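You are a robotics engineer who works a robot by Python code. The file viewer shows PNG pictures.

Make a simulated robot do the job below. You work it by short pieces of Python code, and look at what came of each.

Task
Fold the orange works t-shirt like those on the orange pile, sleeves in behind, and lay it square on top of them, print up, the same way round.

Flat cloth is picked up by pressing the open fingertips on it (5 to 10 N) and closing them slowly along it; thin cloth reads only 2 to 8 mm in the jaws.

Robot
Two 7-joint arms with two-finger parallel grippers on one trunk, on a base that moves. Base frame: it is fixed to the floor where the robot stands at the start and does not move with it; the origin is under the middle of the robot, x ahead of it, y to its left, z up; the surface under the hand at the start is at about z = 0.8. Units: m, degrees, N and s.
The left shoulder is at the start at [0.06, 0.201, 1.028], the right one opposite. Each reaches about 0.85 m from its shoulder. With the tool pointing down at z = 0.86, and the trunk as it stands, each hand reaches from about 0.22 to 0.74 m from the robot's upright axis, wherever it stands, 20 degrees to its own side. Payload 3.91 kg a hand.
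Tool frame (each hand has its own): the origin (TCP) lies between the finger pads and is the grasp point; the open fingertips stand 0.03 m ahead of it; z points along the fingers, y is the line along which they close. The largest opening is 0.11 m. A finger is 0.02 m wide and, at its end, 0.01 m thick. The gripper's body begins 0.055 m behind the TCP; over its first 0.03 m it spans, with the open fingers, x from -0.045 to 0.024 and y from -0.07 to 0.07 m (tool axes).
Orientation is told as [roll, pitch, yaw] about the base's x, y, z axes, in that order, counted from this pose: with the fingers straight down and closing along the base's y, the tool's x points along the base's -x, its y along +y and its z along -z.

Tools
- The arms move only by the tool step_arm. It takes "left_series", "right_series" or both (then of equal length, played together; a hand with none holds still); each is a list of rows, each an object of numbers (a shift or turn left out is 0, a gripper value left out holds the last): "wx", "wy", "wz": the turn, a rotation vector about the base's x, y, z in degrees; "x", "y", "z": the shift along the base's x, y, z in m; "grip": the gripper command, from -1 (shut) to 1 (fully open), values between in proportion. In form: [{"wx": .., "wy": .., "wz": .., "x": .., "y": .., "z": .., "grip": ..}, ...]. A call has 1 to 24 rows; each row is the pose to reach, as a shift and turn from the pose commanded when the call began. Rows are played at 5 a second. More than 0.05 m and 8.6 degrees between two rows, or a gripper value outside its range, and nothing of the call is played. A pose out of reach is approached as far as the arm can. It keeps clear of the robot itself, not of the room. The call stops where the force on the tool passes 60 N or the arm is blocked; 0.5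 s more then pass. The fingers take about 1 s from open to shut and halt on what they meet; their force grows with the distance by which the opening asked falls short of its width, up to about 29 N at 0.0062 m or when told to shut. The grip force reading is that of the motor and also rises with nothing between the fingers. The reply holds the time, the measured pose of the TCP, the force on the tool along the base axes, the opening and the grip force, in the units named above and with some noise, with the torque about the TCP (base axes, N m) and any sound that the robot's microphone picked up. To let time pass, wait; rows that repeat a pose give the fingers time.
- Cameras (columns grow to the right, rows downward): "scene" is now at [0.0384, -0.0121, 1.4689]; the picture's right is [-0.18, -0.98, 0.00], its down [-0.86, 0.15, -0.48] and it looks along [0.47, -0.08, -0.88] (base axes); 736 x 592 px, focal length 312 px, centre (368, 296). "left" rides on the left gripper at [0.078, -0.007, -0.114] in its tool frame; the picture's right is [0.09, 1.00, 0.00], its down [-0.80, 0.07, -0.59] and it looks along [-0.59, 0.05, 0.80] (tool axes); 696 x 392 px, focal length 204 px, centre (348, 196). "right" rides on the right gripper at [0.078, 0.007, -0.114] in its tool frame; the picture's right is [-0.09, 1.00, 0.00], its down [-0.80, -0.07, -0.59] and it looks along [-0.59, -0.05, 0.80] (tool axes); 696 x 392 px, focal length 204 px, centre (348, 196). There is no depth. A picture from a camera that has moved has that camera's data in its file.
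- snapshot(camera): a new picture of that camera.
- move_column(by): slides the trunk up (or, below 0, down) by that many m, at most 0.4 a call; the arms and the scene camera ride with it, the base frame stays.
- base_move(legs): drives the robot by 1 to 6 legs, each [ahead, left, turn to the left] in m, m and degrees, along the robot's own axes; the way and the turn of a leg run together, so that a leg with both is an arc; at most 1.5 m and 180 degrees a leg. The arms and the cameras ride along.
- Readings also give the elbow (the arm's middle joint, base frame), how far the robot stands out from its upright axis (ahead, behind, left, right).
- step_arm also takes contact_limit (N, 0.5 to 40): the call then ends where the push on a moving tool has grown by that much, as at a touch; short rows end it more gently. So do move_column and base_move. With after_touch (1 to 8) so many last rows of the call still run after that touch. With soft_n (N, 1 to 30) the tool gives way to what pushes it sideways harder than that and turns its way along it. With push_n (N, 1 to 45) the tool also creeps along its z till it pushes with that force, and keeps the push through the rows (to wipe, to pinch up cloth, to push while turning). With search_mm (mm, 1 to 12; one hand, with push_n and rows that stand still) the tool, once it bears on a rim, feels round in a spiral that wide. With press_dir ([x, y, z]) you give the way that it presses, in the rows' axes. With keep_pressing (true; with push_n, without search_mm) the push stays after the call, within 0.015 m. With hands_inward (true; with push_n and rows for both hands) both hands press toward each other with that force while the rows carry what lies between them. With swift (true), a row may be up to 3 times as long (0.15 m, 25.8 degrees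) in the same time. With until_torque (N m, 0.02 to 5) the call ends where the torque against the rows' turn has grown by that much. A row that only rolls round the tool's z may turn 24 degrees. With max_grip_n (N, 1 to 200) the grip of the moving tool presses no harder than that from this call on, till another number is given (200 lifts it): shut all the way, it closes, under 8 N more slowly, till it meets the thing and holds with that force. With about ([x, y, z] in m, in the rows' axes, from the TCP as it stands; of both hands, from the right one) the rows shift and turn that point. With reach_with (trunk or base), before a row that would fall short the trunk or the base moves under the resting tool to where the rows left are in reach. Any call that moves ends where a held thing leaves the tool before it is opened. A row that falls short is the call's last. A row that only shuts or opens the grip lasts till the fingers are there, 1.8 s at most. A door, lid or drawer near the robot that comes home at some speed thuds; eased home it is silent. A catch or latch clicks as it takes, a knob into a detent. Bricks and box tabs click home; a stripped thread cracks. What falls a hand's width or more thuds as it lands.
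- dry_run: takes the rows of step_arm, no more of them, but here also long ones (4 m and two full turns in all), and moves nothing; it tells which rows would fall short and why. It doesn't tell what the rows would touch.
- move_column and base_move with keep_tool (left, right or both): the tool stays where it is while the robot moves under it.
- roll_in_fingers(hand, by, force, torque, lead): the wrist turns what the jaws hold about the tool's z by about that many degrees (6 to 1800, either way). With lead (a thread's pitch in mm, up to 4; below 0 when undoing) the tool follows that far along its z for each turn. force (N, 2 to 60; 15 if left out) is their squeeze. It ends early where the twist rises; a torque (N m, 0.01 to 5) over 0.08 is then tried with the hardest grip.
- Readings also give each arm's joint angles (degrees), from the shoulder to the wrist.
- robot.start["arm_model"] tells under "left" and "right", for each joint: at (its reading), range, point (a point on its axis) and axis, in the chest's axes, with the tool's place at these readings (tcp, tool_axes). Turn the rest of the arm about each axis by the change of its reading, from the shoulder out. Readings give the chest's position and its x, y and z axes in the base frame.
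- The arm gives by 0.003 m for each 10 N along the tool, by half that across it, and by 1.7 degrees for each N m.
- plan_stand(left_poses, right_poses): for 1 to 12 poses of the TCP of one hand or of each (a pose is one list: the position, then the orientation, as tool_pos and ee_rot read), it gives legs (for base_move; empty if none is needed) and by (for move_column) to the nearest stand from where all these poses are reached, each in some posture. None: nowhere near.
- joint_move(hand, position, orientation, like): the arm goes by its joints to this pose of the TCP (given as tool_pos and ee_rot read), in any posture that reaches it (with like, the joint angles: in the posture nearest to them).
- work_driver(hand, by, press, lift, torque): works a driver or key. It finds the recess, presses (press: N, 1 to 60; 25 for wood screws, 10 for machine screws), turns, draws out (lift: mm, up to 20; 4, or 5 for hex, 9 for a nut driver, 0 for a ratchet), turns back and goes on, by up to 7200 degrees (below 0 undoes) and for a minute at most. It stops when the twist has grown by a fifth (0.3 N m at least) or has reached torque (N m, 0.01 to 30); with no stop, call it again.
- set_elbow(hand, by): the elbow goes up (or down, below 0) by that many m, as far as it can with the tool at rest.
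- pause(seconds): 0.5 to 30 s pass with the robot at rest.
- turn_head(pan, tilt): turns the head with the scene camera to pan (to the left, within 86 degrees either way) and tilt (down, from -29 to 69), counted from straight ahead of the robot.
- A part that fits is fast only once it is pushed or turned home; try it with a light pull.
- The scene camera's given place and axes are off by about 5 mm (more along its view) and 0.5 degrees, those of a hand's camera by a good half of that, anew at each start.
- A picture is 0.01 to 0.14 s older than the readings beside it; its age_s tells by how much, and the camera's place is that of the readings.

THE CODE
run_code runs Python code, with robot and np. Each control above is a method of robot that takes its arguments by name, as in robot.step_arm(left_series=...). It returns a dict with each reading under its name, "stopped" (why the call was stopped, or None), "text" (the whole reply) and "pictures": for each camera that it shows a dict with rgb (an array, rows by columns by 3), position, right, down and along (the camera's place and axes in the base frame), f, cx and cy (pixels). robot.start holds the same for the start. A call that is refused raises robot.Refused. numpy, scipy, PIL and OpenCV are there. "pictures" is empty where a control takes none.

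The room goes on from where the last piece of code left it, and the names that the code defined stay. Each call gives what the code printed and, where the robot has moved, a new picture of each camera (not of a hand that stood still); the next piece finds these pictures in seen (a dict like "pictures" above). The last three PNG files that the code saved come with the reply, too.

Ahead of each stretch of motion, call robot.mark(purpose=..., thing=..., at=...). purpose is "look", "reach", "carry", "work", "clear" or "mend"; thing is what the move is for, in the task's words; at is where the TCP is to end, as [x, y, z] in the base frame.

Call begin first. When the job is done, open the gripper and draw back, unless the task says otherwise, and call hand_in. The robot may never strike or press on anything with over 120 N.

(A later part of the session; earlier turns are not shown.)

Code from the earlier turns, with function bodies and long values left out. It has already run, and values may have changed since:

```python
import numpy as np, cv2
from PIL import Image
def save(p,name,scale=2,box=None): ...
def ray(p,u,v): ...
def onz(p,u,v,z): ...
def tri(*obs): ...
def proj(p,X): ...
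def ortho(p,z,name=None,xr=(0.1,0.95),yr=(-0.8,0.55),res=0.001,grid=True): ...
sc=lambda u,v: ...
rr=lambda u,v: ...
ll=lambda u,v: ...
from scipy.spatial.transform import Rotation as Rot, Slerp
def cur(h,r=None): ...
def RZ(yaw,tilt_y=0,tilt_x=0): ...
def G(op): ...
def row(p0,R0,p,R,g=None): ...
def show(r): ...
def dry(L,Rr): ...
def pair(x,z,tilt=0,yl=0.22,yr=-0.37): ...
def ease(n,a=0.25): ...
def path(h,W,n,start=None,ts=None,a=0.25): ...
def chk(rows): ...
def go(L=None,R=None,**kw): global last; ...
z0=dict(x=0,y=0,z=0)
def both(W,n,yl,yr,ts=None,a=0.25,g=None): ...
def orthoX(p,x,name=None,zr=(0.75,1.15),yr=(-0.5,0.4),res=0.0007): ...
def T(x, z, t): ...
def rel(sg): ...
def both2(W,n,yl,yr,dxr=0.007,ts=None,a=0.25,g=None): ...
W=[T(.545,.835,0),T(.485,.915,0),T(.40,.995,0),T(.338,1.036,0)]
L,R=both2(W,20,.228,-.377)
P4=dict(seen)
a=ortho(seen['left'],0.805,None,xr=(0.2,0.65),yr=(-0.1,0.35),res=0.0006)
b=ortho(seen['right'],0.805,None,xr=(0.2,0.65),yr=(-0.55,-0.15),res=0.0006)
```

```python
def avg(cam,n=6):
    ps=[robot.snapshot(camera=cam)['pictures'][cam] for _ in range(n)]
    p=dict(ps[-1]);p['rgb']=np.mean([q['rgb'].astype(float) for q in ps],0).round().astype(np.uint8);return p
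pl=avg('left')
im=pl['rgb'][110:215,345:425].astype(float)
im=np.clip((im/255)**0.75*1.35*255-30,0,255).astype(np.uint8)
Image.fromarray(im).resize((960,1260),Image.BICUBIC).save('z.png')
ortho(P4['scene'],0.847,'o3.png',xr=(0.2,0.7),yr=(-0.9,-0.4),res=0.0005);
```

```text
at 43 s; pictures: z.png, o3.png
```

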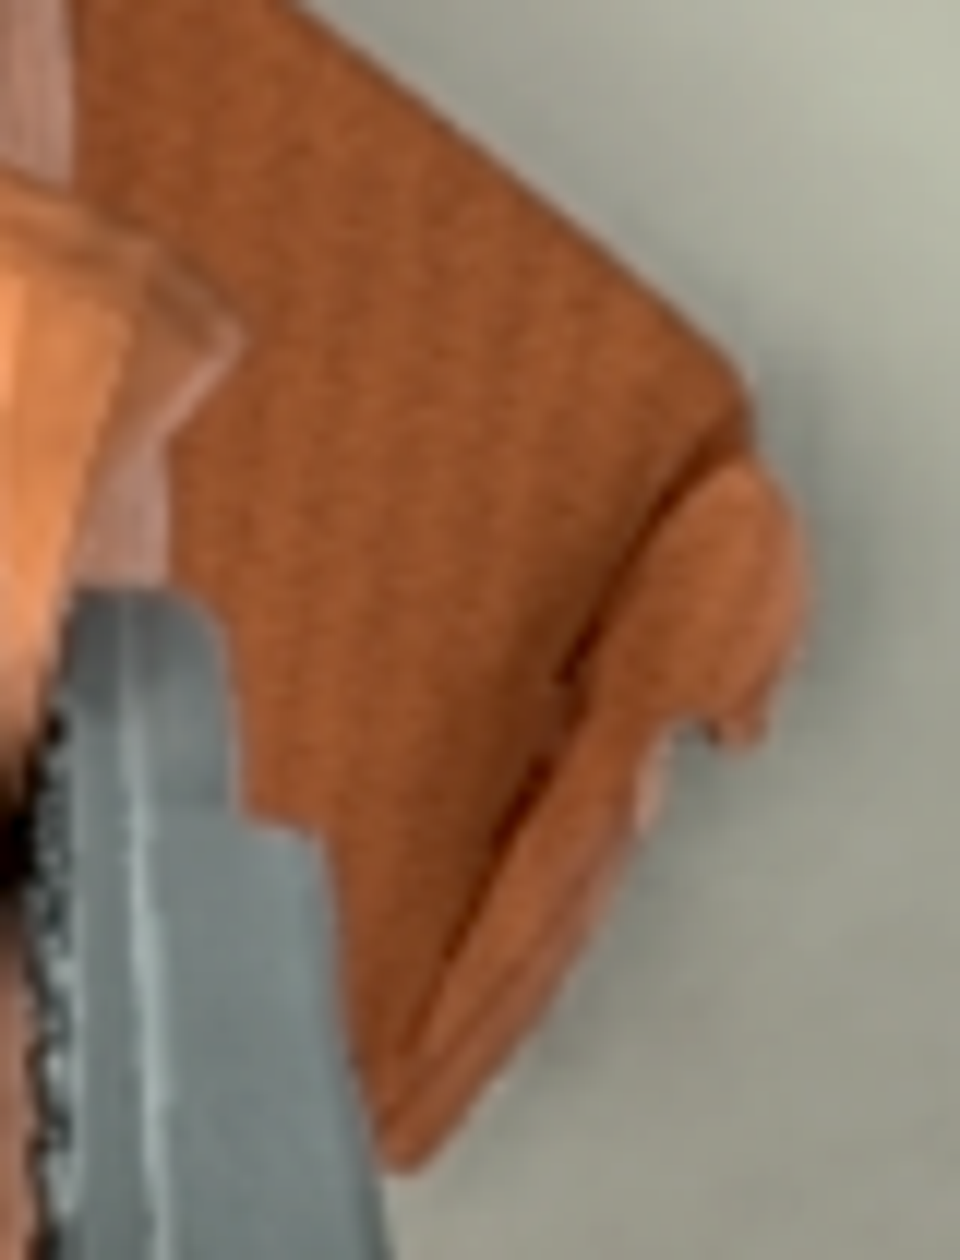

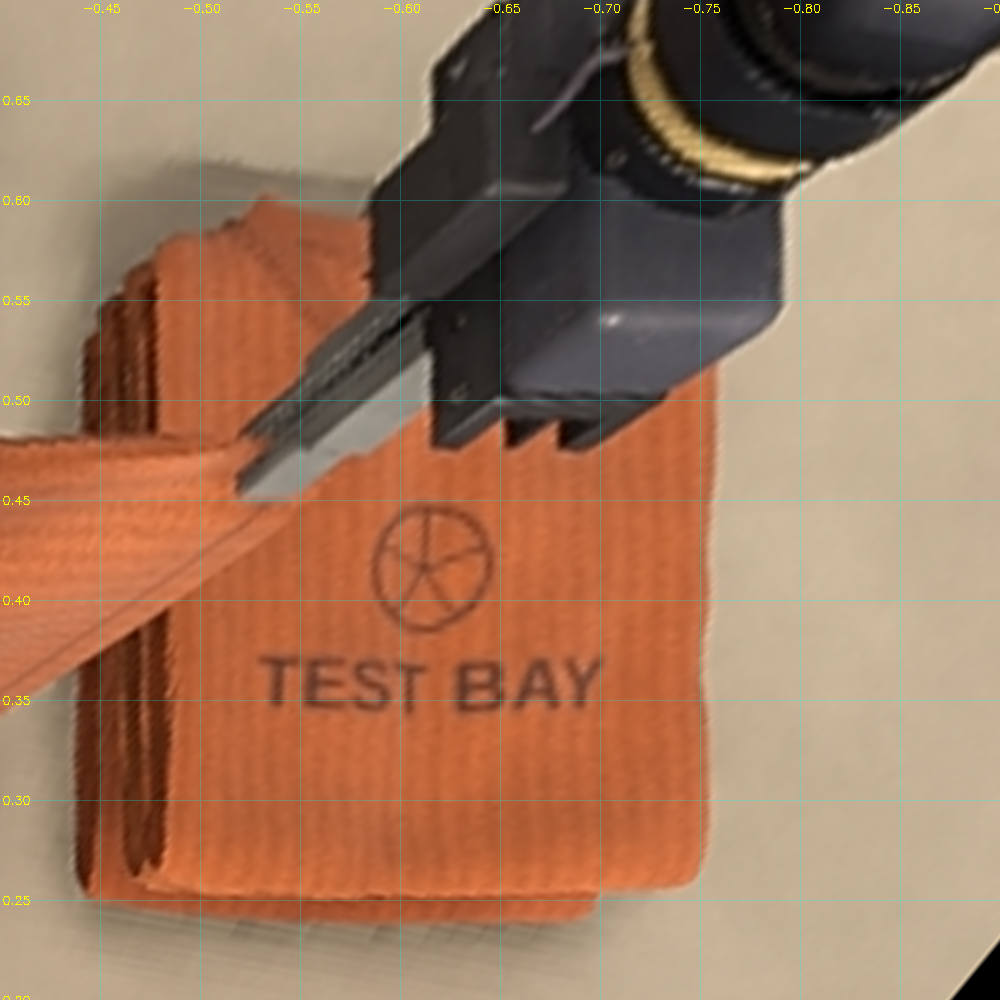

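```python
W=[T(.368,1.012,2),T(.462,.918,10),T(.530,.846,18),T(.557,.817,20)]
L,R=both2(W,24,.228,-.377,a=0.2)
d=robot.dry_run(left_series=L,right_series=R);print(d['text'])
if 'every row' in d['text']:
    r=go(L,R)
```

```text
(np.float64(0.0161), np.float64(1.24)) (np.float64(0.0161), np.float64(1.24))
every row is in reach
t 48.6 stopped None
left [0.5675, 0.2283, 0.8455] [-19.7, 0.4, -89.9] F [-0.2, -0.5, -0.1] op 0.0042 17.6 q [3.0, 61.2, 2.3, 55.9, -21.9, 83.8, -81.5] elb [0.356, 0.272, 1.175]
right [0.5742, -0.3772, 0.8447] [19.8, -0.1, 89.9] F [-0.2, -0.3, -0.8] op 0.0033 29.7 q [27.1, 66.5, 35.5, 42.0, -53.1, 97.4, -89.4] elb [0.336, -0.38, 1.106]
base [-0.0005, 0.002, 0.1] chest [0.003, -0.0004, 1.0274]
at 49 s; pictures: scene, right, left
```

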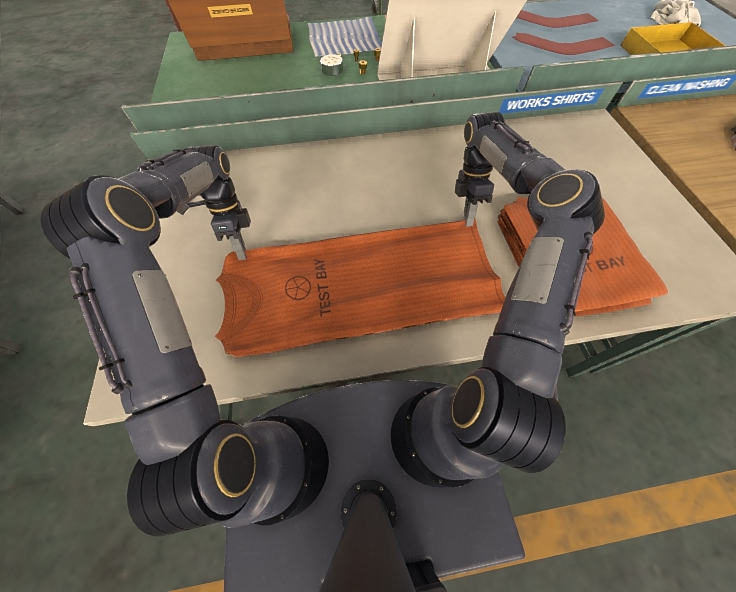

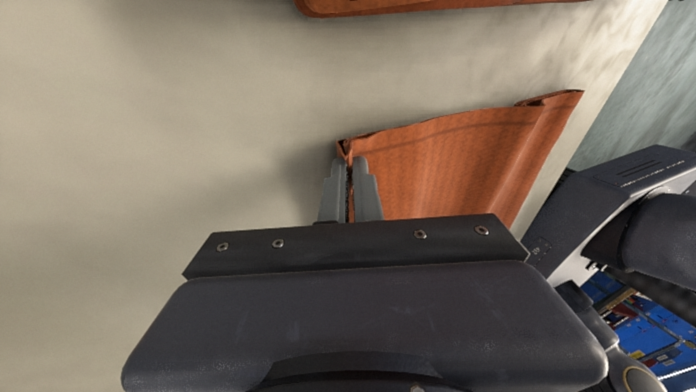

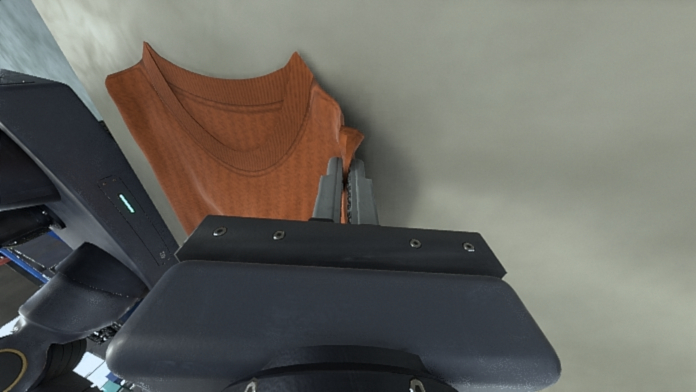

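```python
ortho(seen['scene'],0.812,'o2.png',xr=(0.2,0.7),yr=(-0.55,0.4),res=0.0006);
a=Image.fromarray(seen['left']['rgb']).crop((260,40,420,200)).resize((800,800),Image.LANCZOS)
b=Image.fromarray(seen['right']['rgb']).crop((310,60,470,220)).resize((800,800),Image.LANCZOS)
Image.fromarray(np.hstack([np.array(a),np.array(b)])).save('z.png')
```

```text
at 49 s; pictures: o2.png, z.png
```

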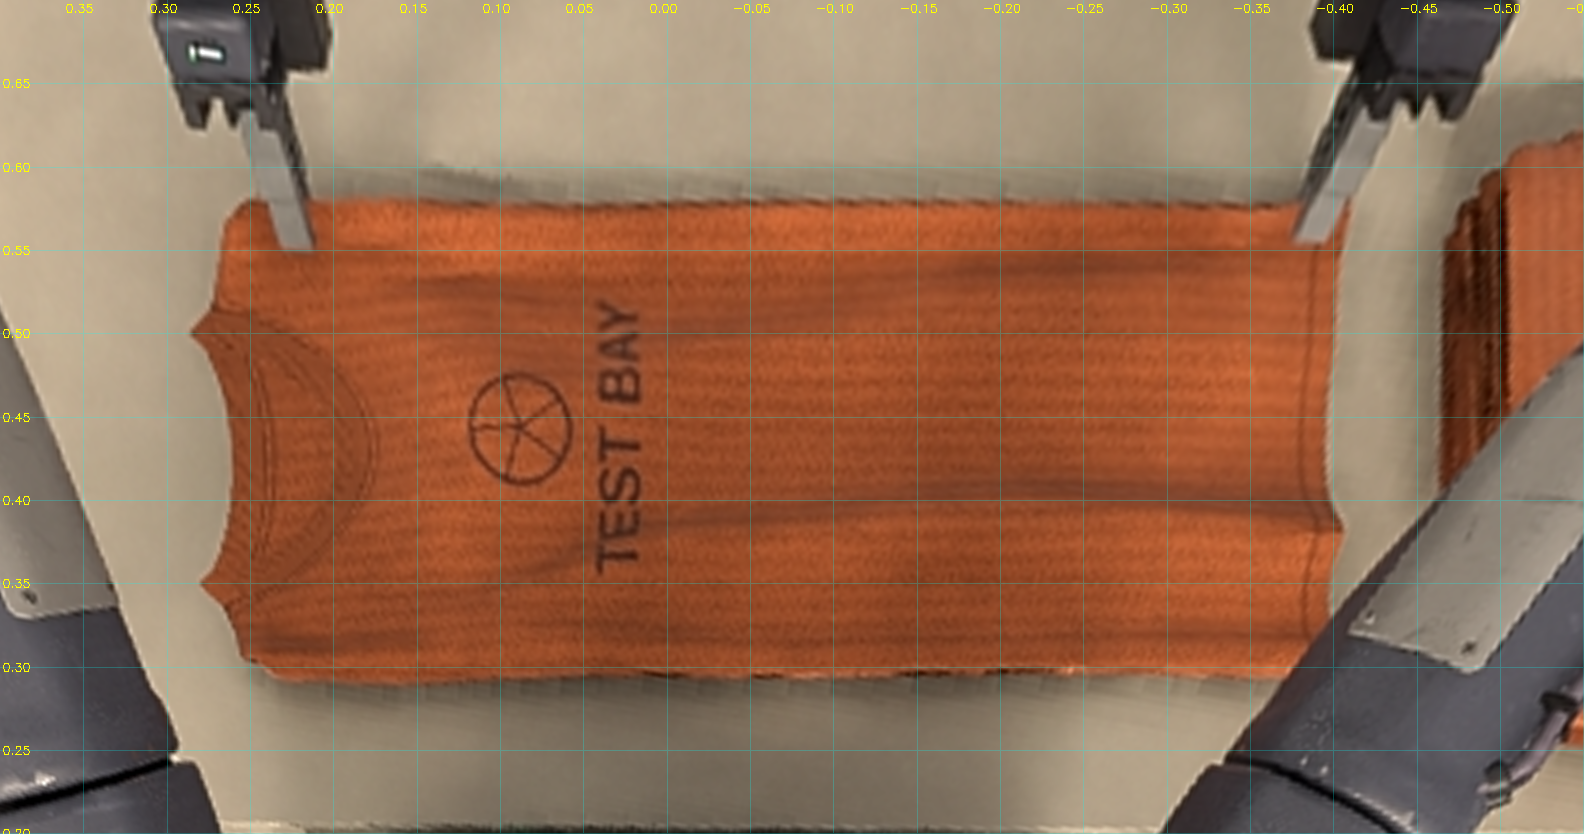

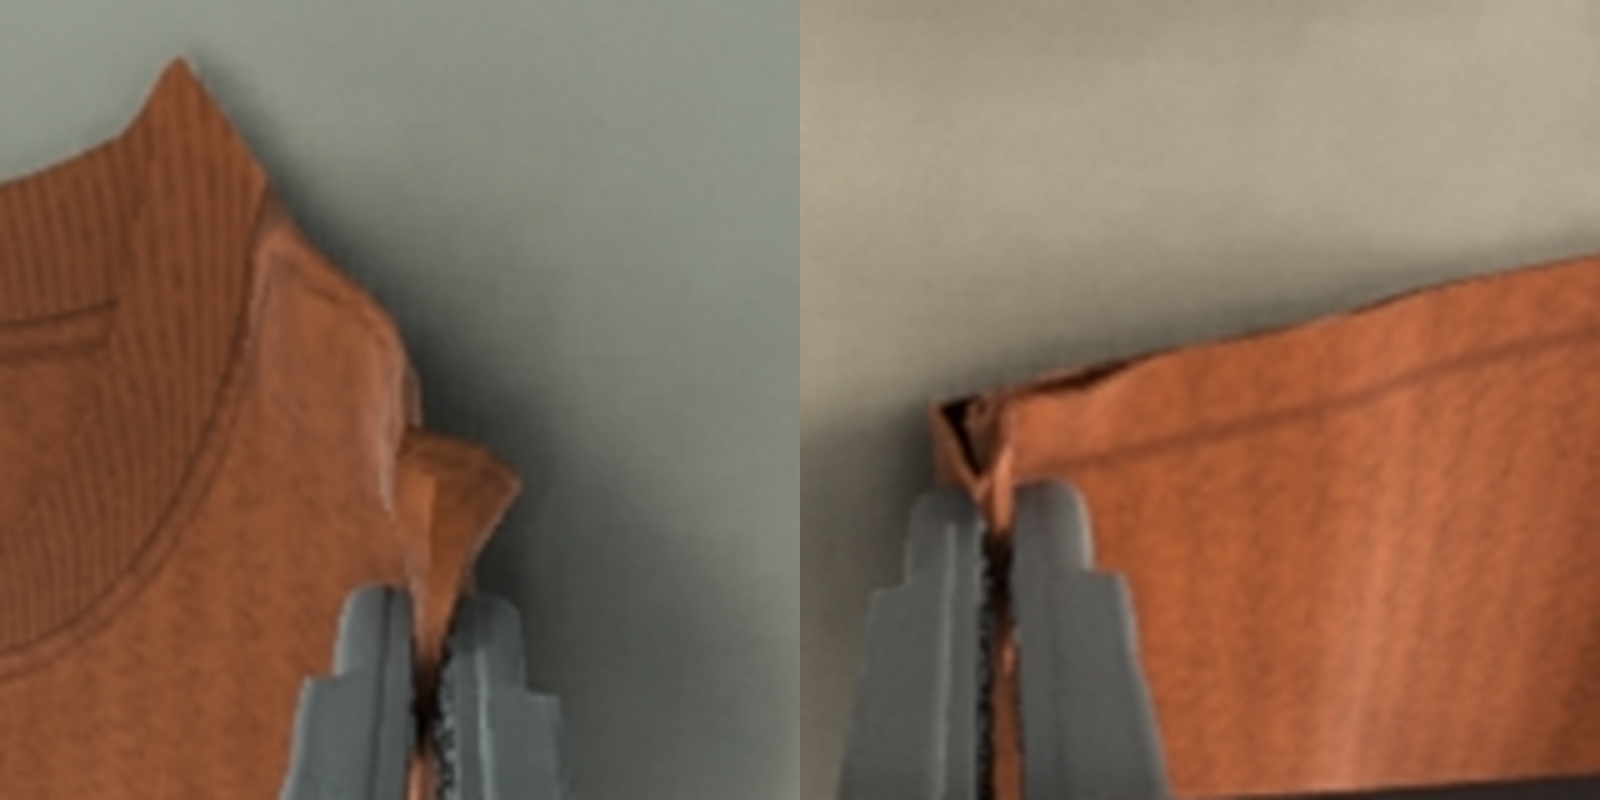

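```python
robot.mark(purpose='clear',thing='orange works t-shirt, far fold',at=[.577,.228,.90])
g=G(0.028)
rows=rel(-1)
d=robot.dry_run(left_series=rows,right_series=rows);print(d['text'])
if 'every row' in d['text']:
    r=go(rows,rows)
```

```text
every row is in reach
t 50.7 stopped None
left [0.5771, 0.228, 0.9018] [-11.8, 0.1, -89.8] F [0.0, -0.3, -0.3] op 0.0282 0.1 q [1.4, 52.8, 3.1, 60.5, -22.3, 80.2, -80.5] elb [0.329, 0.278, 1.217]
right [0.5849, -0.3765, 0.9003] [11.9, 0.1, 90.0] F [-0.3, -0.7, -0.7] op 0.0285 0.1 q [27.6, 58.6, 37.3, 47.4, -51.5, 93.6, -87.8] elb [0.316, -0.387, 1.147]
base [-0.0005, 0.002, 0.1] chest [0.0029, -0.0004, 1.0274]
at 51 s; pictures: scene, right, left
```

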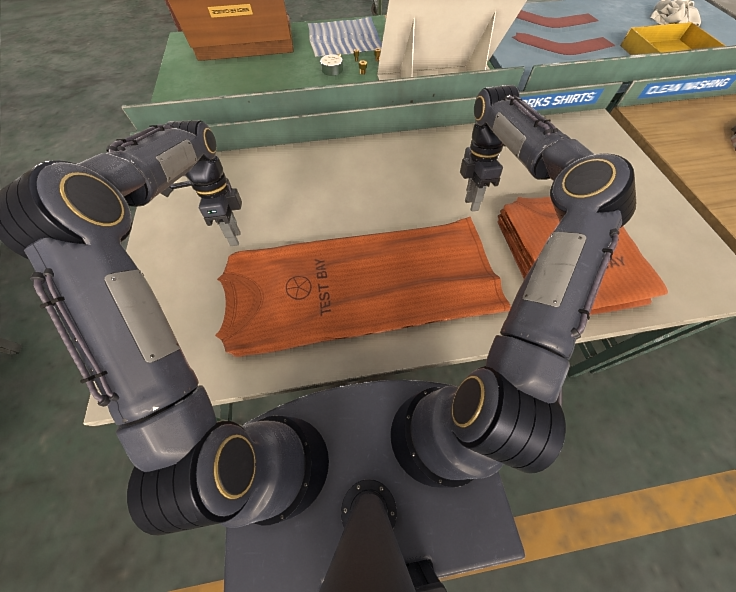

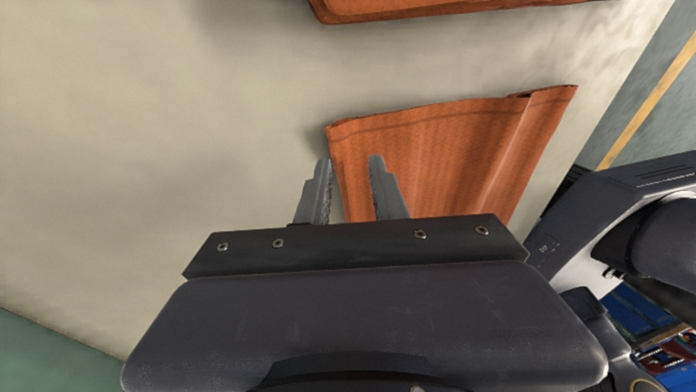

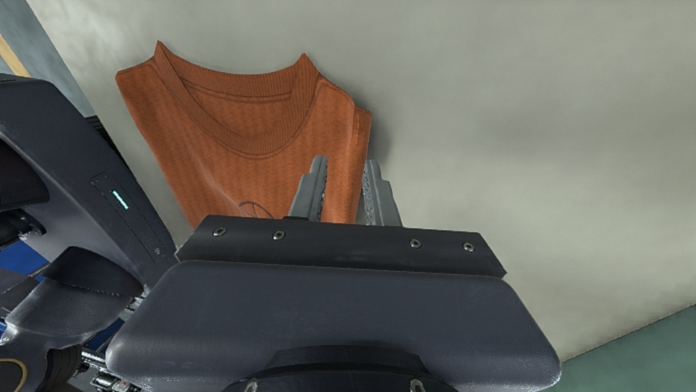

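```python
P5=dict(seen)
ortho(seen['scene'],0.812,'o2.png',xr=(0.2,0.7),yr=(-0.55,0.4),res=0.0006);
a=ortho(seen['left'],0.81,None,xr=(0.2,0.7),yr=(-0.05,0.35),res=0.0006)
b=ortho(seen['right'],0.81,None,xr=(0.2,0.7),yr=(-0.55,-0.15),res=0.0006)
Image.fromarray(np.hstack([a,b])).save('o1.png')
a=Image.fromarray(seen['left']['rgb']).crop((240,40,400,200)).resize((800,800),Image.LANCZOS)
b=Image.fromarray(seen['right']['rgb']).crop((310,60,470,220)).resize((800,800),Image.LANCZOS)
Image.fromarray(np.hstack([np.array(a),np.array(b)])).save('z.png')
```

```text
at 51 s; pictures: o2.png, o1.png, z.png
```

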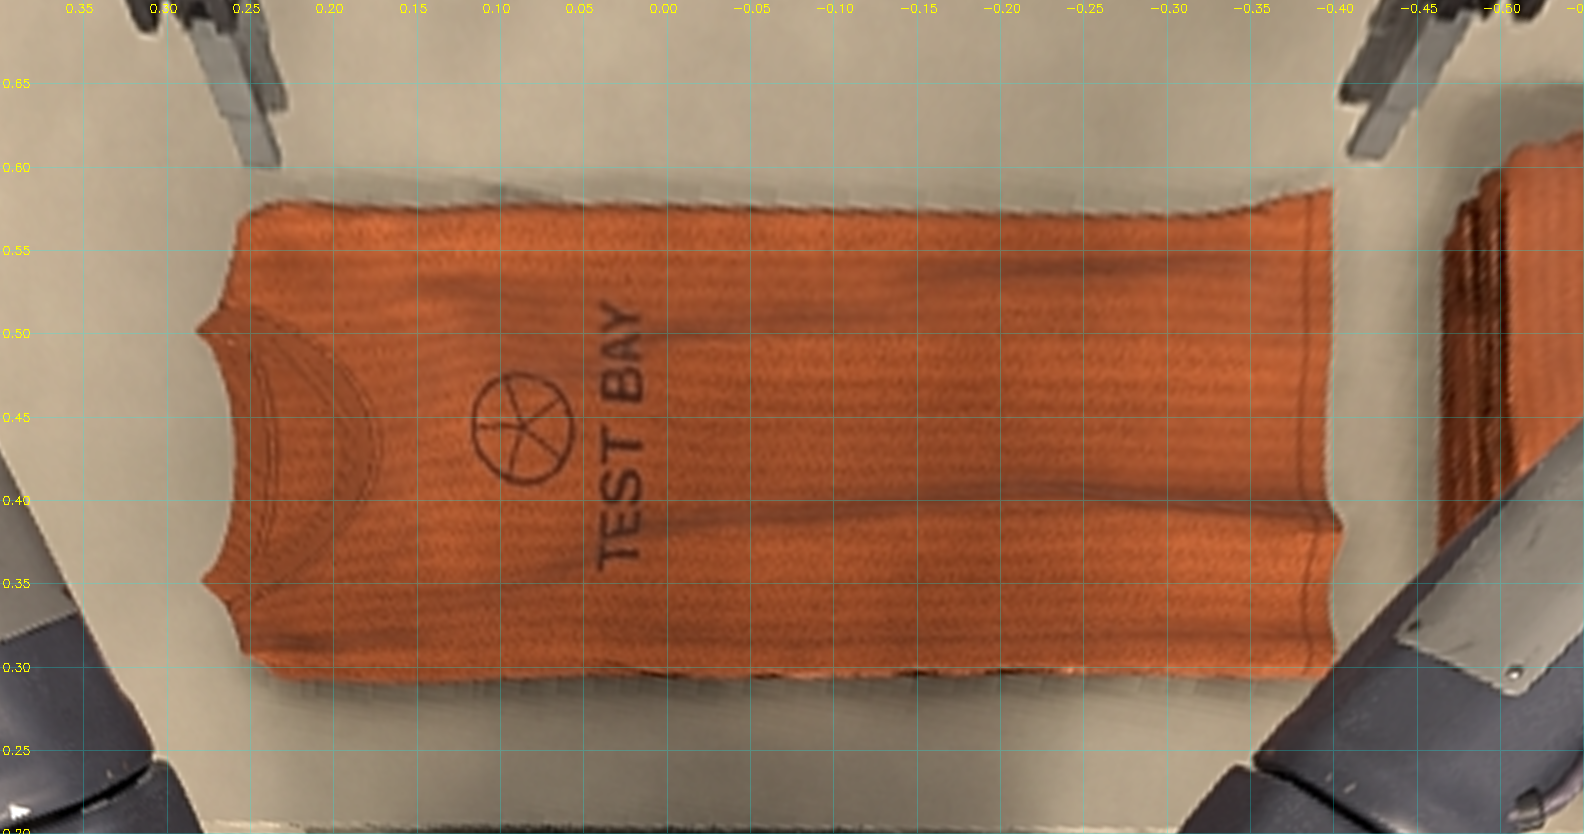

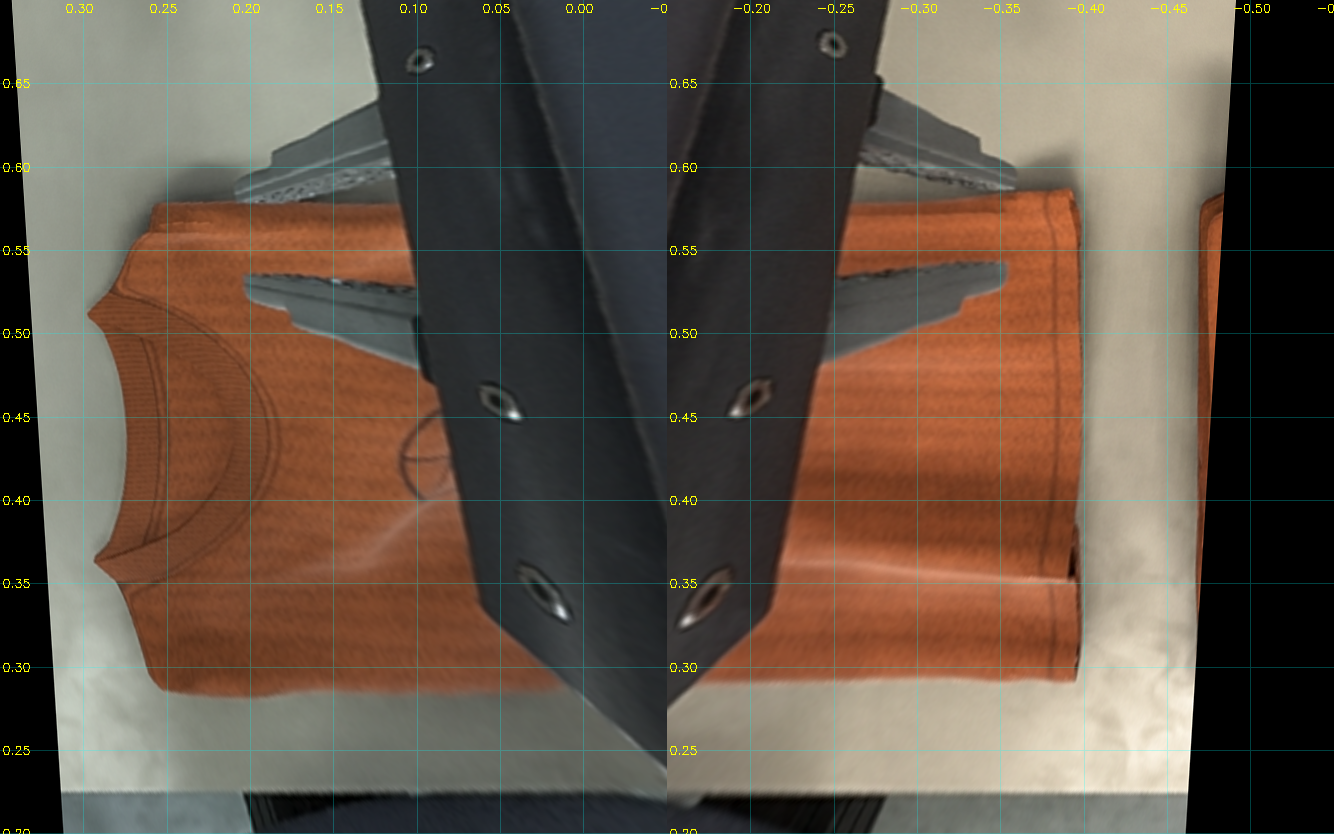

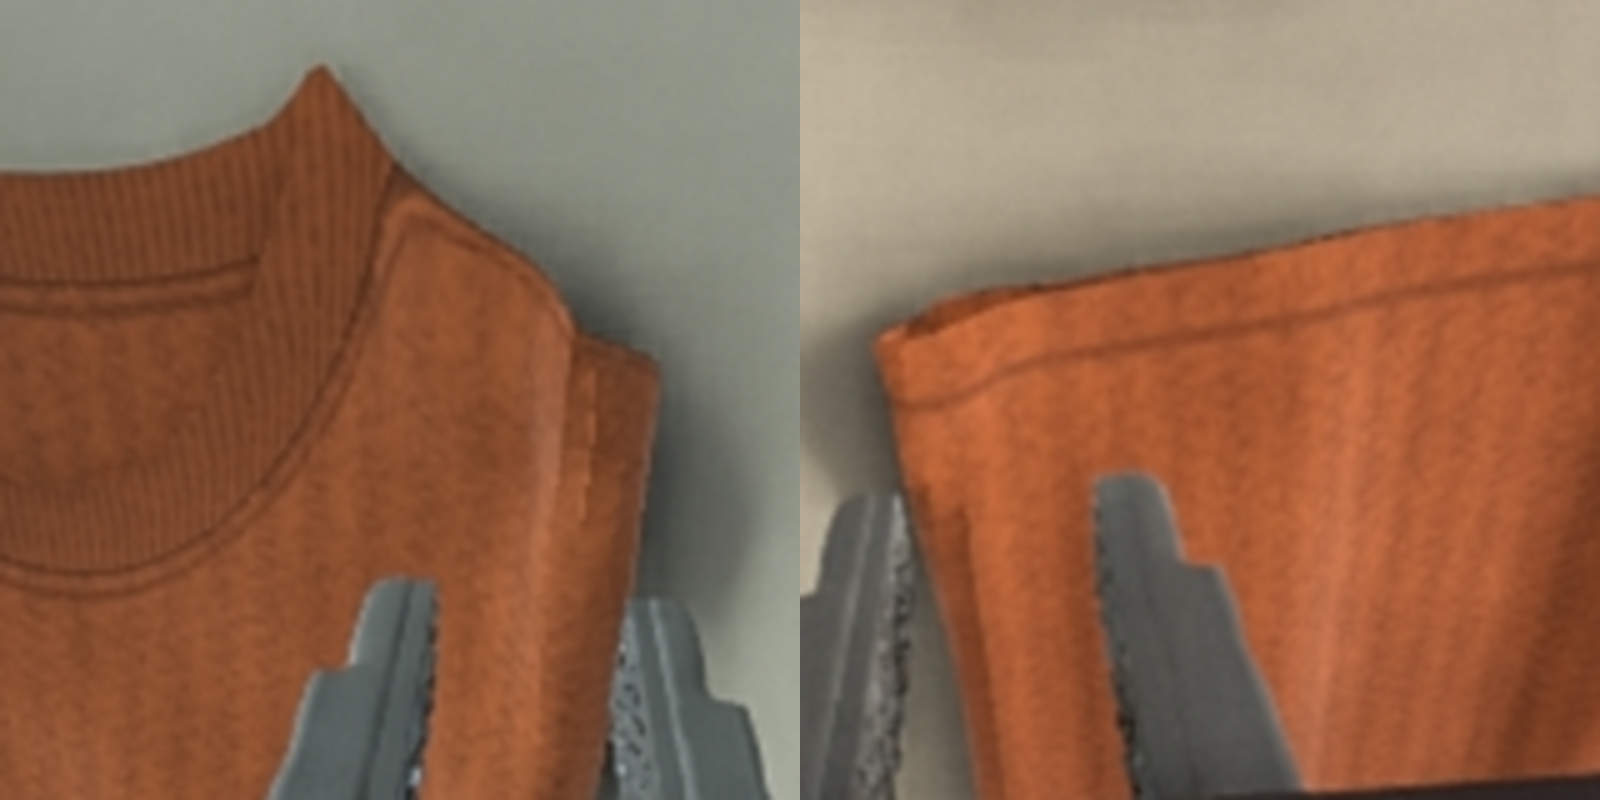

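```python
C=np.array([.4335,-.07]);hw=.1
def pr(c,ang,z,ry0,tilt=0):
    u=np.array([np.cos(np.radians(ang)),np.sin(np.radians(ang))])
    c=np.array(c)
    return ((*(c-hw*u),z),RZ(ang,tilt)),((*(c+hw*u),z),RZ(ry0+ang,tilt))
for ry0 in(180,0):
  for end in[(.60,0),(.60,-.1)]:
    first=(((.42,.06,.92),RZ(-40)),((.56,-.22,.92),RZ(45+ry0/2)))
    seq=[first,pr(C,0,.89,ry0),pr(C,0,.84,ry0),pr(C,0,1.05,ry0),pr(C,0,1.235,ry0),pr((.46,-.06),-30,1.235,ry0),pr((.52,-.05),-60,1.235,ry0),pr(end,-90,1.235,ry0),
         pr((.62,end[1]),-90,1.17,ry0),pr((.44,end[1]),-90,1.05,ry0,-5),pr((.32,end[1]),-90,.935,ry0,-15),pr((.27,end[1]),-90,.905,ry0,-20),pr((.26,end[1]),-90,.96,ry0,-12)]
    print('---',ry0,end);dry([s[0] for s in seq],[s[1] for s in seq])
save(P4['scene'],'s.png',3,(400,260,736,592))
```

```text
--- 180 (0.6, 0)
left hand would fall short: row 8, 9 (row 8: joint 6 at its end (1 is at the shoulder); short by 0.094 m and 19.0 degrees; another posture of the arm reaches the last pose; with reach_with the robot looks for a place from which the rows are in reach)
right hand would fall short: row 5, 6, 7, 8, 9 (row 5: the arm would meet the other arm; short by 0.032 m and 0.0 degrees; another posture of the arm reaches the last pose; with reach_with the robot looks for a place from which the rows are in reach)
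--- 180 (0.6, -0.1)
left hand would fall short: row 8, 9 (row 8: joint 6 at its end (1 is at the shoulder); short by 0.101 m and 22.0 degrees; another posture of the arm reaches the last pose; with reach_with the robot looks for a place from which the rows are in reach)
right hand would fall short: row 5, 6, 7, 8, 9 (row 5: the arm would meet the other arm; short by 0.032 m and 0.0 degrees; another posture of the arm reaches the last pose; with reach_with the robot looks for a place from which the rows are in reach)
--- 0 (0.6, 0)
left hand would fall short: row 8, 9 (row 8: joint 6 at its end (1 is at the shoulder); short by 0.094 m and 19.0 degrees; another posture of the arm reaches the last pose; with reach_with the robot looks for a place from which the rows are in reach)
right hand would fall short: row 5, 6, 7, 8, 9 (row 5: the arm would meet the other arm; short by 0.035 m and 0.0 degrees; another posture of the arm reaches the last pose; with reach_with the robot looks for a place from which the rows are in reach)
--- 0 (0.6, -0.1)
left hand would fall short: row 8, 9 (row 8: joint 6 at its end (1 is at the shoulder); short by 0.101 m and 22.0 degrees; another posture of the arm reaches the last pose; with reach_with the robot looks for a place from which the rows are in reach)
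right hand would fall short: row 5, 6, 7, 8, 9, 11, 12, 13 (row 5: the arm would meet the other arm; short by 0.035 m and 0.0 degrees; another posture of the arm reaches the last pose; with reach_with the robot looks for a place from which the rows are in reach)
at 51 s; pictures: scene, s.png
```

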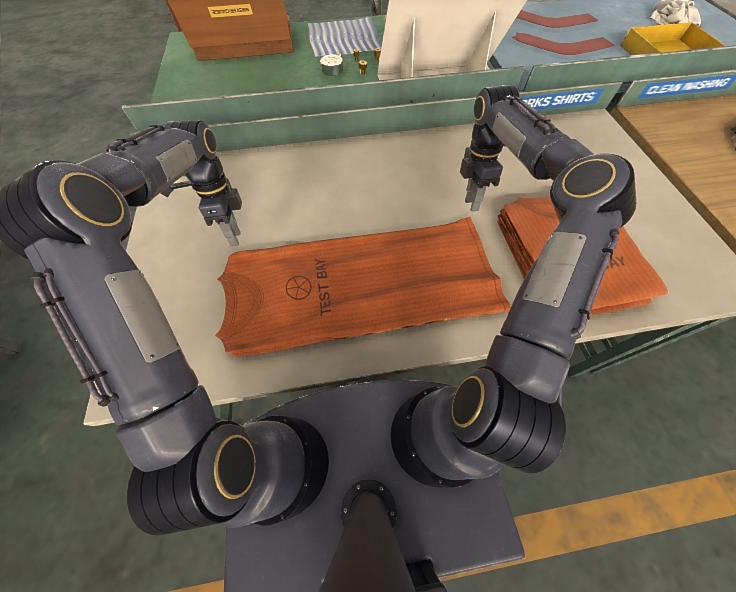

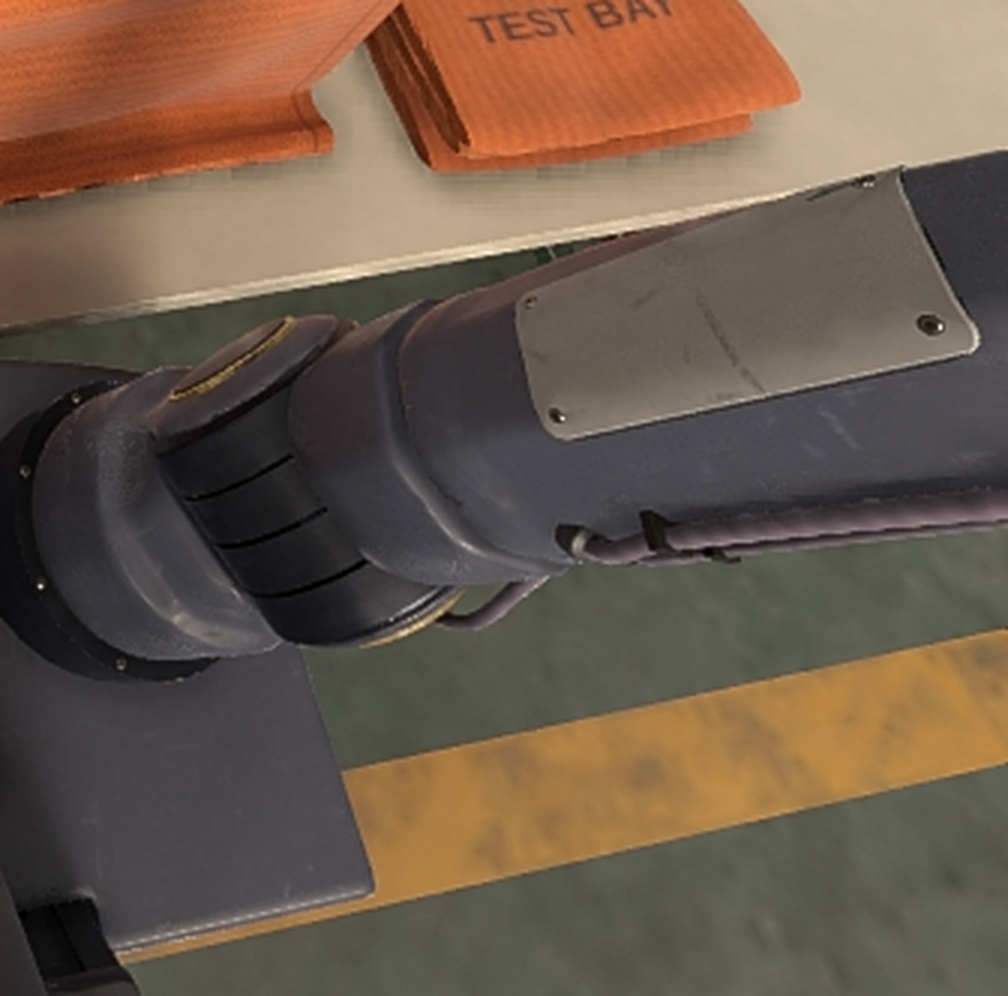

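```python
def pr(c,ang,z,ry0,tau=0,hw=.1):
    u=np.array([np.cos(np.radians(ang)),np.sin(np.radians(ang))]);c=np.array(c)
    Q=Rot.from_euler('z',ang,degrees=True)*Rot.from_euler('x',tau,degrees=True)
    return ((*(c-hw*u),z),Q),((*(c+hw*u),z),Q*RZ(ry0))
for ry0 in(180,0):
  for end in[(.60,0),(.65,0),(.65,-.08)]:
    first=(((.42,.06,.92),RZ(-40)),((.56,-.22,.92),RZ(45+ry0/2)))
    sh=end[0]-.6
    seq=[first,pr(C,0,.89,ry0),pr(C,0,.84,ry0),pr(C,0,1.0,ry0),pr(C,-3,1.10,ry0,3),pr(C,-12,1.17,ry0,8),pr((.45,-.06),-35,1.215,ry0,15),pr((.52,-.04),-65,1.235,ry0,22),pr(end,-90,1.235,ry0,25),
         pr((.60+sh,end[1]),-90,1.17,ry0,25),pr((.44+sh,end[1]),-90,1.05,ry0,25),pr((.32+sh,end[1]),-90,.935,ry0,25),pr((.267+sh,end[1]),-90,.903,ry0,25),pr((.255+sh,end[1]),-90,.96,ry0,17)]
    print('---',ry0,end);dry([s[0] for s in seq],[s[1] for s in seq])
```

```text
--- 180 (0.6, 0)
every row is in reach
--- 180 (0.65, 0)
every row is in reach
--- 180 (0.65, -0.08)
left hand would fall short: row 9 (row 9: joint 4 at its end (1 is at the shoulder); short by 0.019 m and 3.0 degrees; another posture of the arm reaches the last pose; with reach_with the robot looks for a place from which the rows are in reach)
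--- 0 (0.6, 0)
right hand would fall short: row 9 (row 9: joint 6 at its end (1 is at the shoulder); short by 0.039 m and 267.0 degrees; another posture of the arm reaches the last pose; with reach_with the robot looks for a place from which the rows are in reach)
--- 0 (0.65, 0)
right hand would fall short: row 9 (row 9: joint 6 at its end (1 is at the shoulder); short by 0.076 m and 272.0 degrees; another posture of the arm reaches the last pose; with reach_with the robot looks for a place from which the rows are in reach)
--- 0 (0.65, -0.08)
left hand would fall short: row 9 (row 9: joint 4 at its end (1 is at the shoulder); short by 0.018 m and 2.0 degrees; another posture of the arm reaches the last pose; with reach_with the robot looks for a place from which the rows are in reach)
right hand would fall short: row 9 (row 9: joint 6 at its end (1 is at the shoulder); short by 0.082 m and 273.0 degrees; another posture of the arm reaches the last pose; with reach_with the robot looks for a place from which the rows are in reach)
at 51 s; pictures: scene
```

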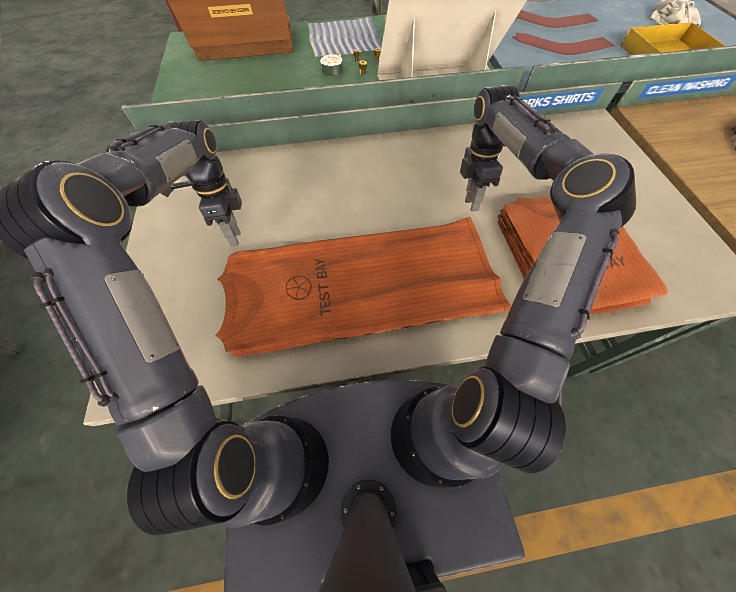

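```python
g=G(0.07)
YM=-.071
L=path('left',[((.42,.04,.915),RZ(-30,3),g),((.335,YM+.004,.885),RZ(-3),g),((.333,YM,.865),RZ(0),g)],18,ts=[0,.64,.93,1])
R=path('right',[((.555,-.17,.915),RZ(150,3),g),((.535,YM-.004,.885),RZ(177),g),((.534,YM,.865),RZ(180),g)],18,ts=[0,.64,.93,1])
print(chk(L),chk(R))
d=robot.dry_run(left_series=L,right_series=R);print(d['text'])
if 'every row' in d['text']:
    robot.mark(purpose='reach',thing='orange works t-shirt, cross fold line at both edges',at=[.333,YM,.838])
    r=go(L,R)
```

```text
(np.float64(0.0421), np.float64(6.63)) (np.float64(0.0297), np.float64(6.66))
every row is in reach
t 54.6 stopped None
left [0.333, -0.0707, 0.8642] [0.3, 0.0, 0.4] F [0.2, 0.2, -0.3] op 0.0702 0.0 q [-55.3, 48.4, -13.3, 107.1, -6.8, 40.0, 51.2] elb [0.204, 0.083, 1.31]
right [0.5331, -0.0715, 0.8654] [0.1, -0.3, -179.8] F [-0.2, -0.1, -0.5] op 0.0705 0.1 q [12.5, 63.1, 50.1, 81.8, -65.6, 75.8, -126.2] elb [0.354, -0.315, 1.149]
base [-0.0005, 0.002, 0.1] chest [0.0022, -0.0007, 1.0275]
at 55 s; pictures: scene, right, left
```

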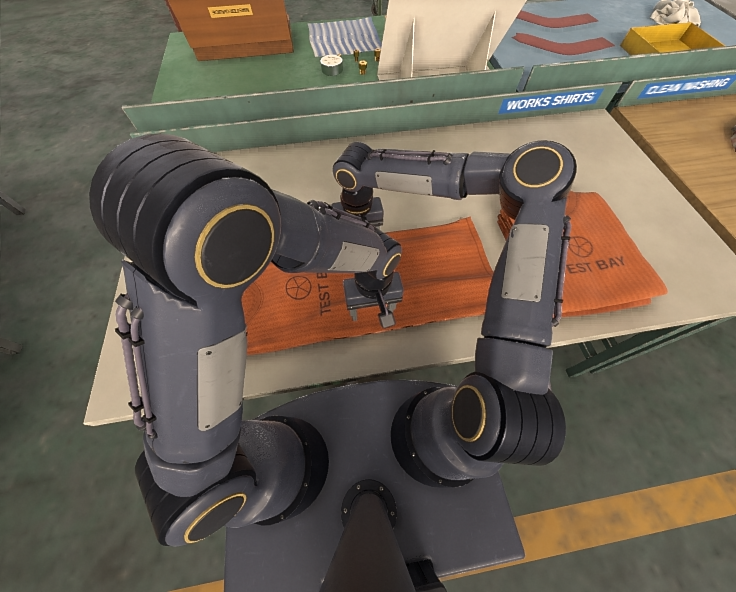

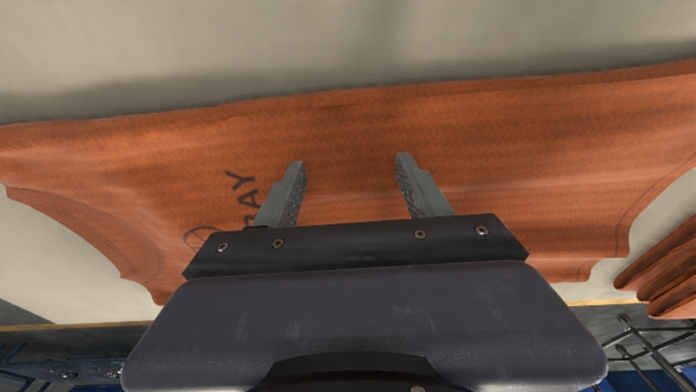

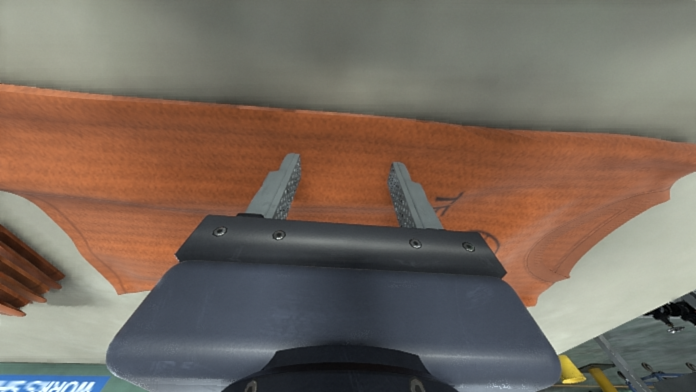

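```python
a=ortho(seen['left'],0.812,None,xr=(0.2,0.65),yr=(-0.45,0.35),res=0.0007)
b=ortho(seen['right'],0.812,None,xr=(0.2,0.65),yr=(-0.45,0.35),res=0.0007)
Image.fromarray(np.vstack([a,b])).save('o1.png')
L=path('left',[((.333,YM,.841),RZ(0),None)],4)
R=path('right',[((.535,YM,.841),RZ(180),None)],4)
r=go(L,R,contact_limit=6)
r=go([z0]*4,[z0]*4,push_n=8)
```

```text
t 56.1 stopped None
left [0.3334, -0.0713, 0.8412] [-0.2, 0.2, -0.2] F [-0.1, -0.1, -0.2] op 0.0702 0.0 q [-54.0, 51.3, -12.8, 107.6, -6.8, 36.2, 50.4] elb [0.215, 0.073, 1.299]
right [0.5352, -0.0719, 0.8408] [-0.4, 0.2, 179.7] F [-0.2, 0.3, -0.4] op 0.0705 0.1 q [13.5, 65.4, 49.3, 82.3, -68.1, 73.3, -125.0] elb [0.359, -0.317, 1.1351]
base [-0.0005, 0.002, 0.1] chest [0.0023, -0.0007, 1.0268]
t 57.3 stopped None
left [0.333, -0.0712, 0.8349] [-0.1, 0.1, -0.2] F [0.2, 1.3, 9.4] op 0.0702 0.0 q [-53.8, 52.3, -12.8, 107.6, -6.8, 35.2, 50.4] elb [0.218, 0.07, 1.295]
right [0.5351, -0.0715, 0.8341] [-0.2, 0.3, 179.6] F [-0.8, -0.1, 8.9] op 0.0705 0.1 q [13.3, 66.1, 48.6, 82.1, -68.6, 72.7, -124.8] elb [0.361, -0.315, 1.131]
base [-0.0005, 0.002, 0.1] chest [0.0013, -0.0005, 1.027]
at 57 s; pictures: scene, right, left, o1.png
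```

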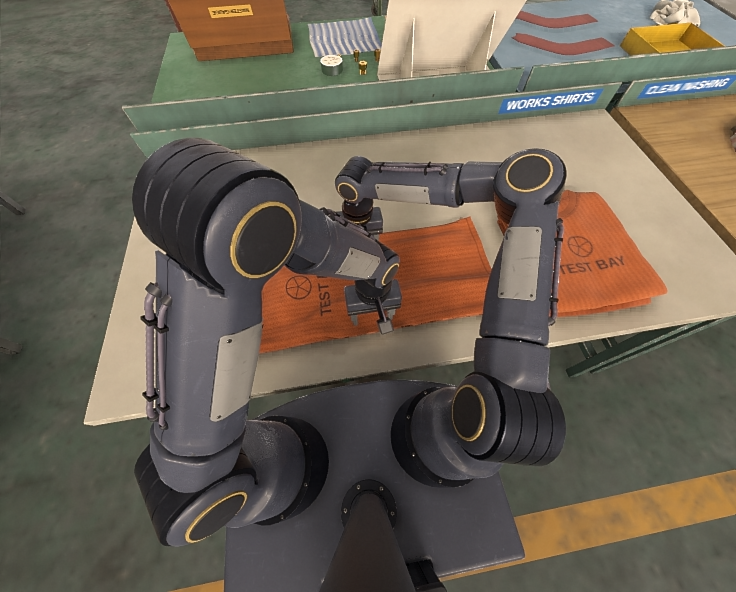

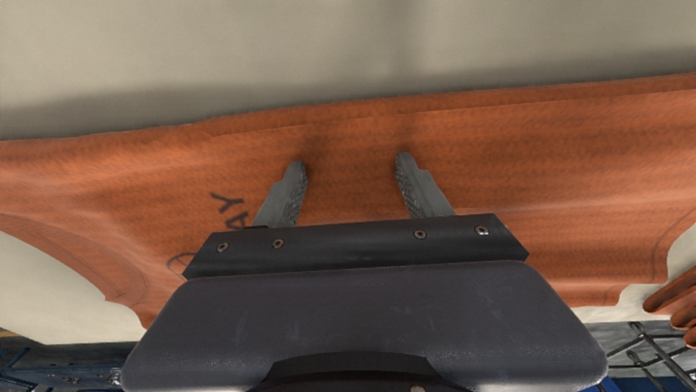

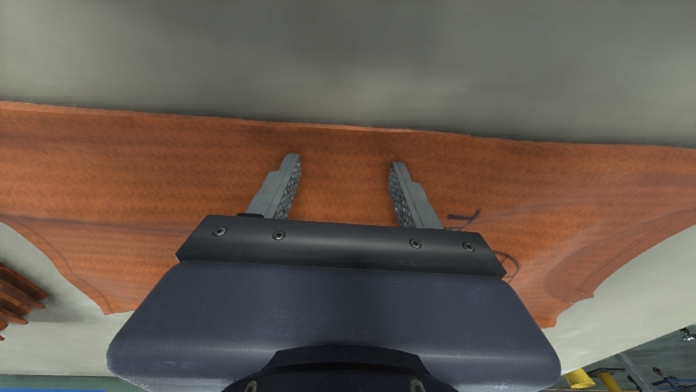

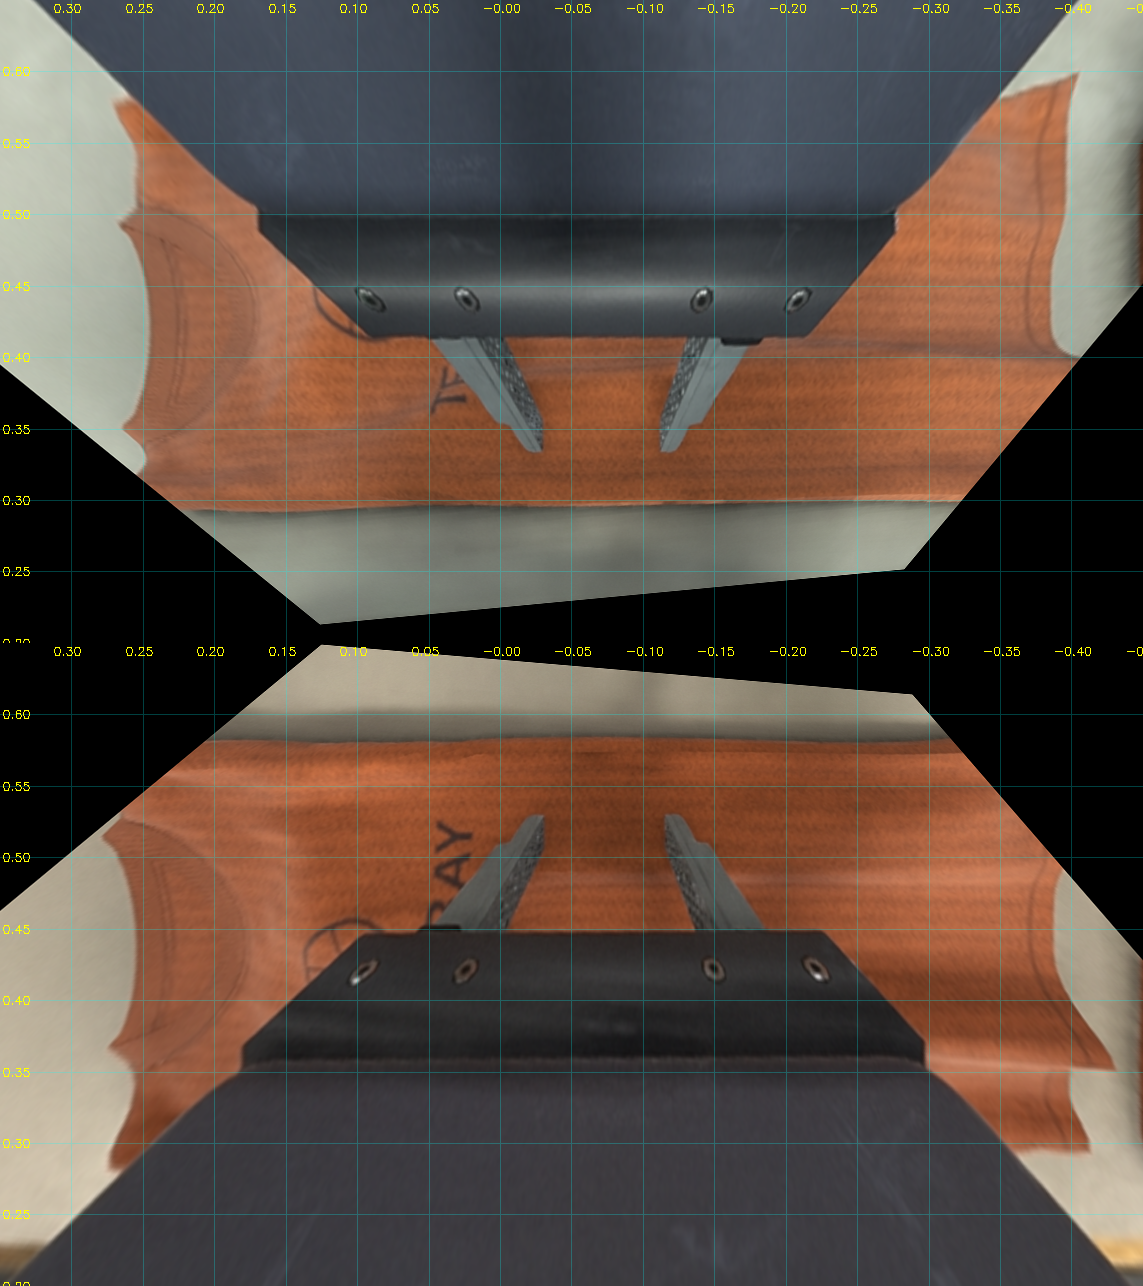

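```python
rows=[dict(x=-0.00002*(i%2),grip=G(o)) for i,o in enumerate(np.linspace(0.07,0,8)[1:])]+[dict(grip=-1.0)]
r=go(rows,rows,push_n=8)
```

```text
t 60.8 stopped stopped in row 5 (right hand): the held thing left the tool; the commanded pose is now the measured one
left [0.3334, -0.0715, 0.8356] [-0.1, 0.0, -0.3] F [-0.2, 0.2, 3.1] op 0.0204 1.8 q [-53.9, 52.1, -12.8, 107.6, -6.8, 35.3, 50.5] elb [0.217, 0.07, 1.296]
right [0.5356, -0.0716, 0.836] [-0.1, 0.4, 179.6] F [-0.2, -0.3, 2.4] op 0.0186 1.3 q [13.1, 65.7, 48.5, 82.2, -68.4, 72.7, -124.8] elb [0.36, -0.315, 1.133]
base [-0.0005, 0.002, 0.1] chest [0.002, -0.0007, 1.0265]
at 61 s; pictures: scene, right, left
```

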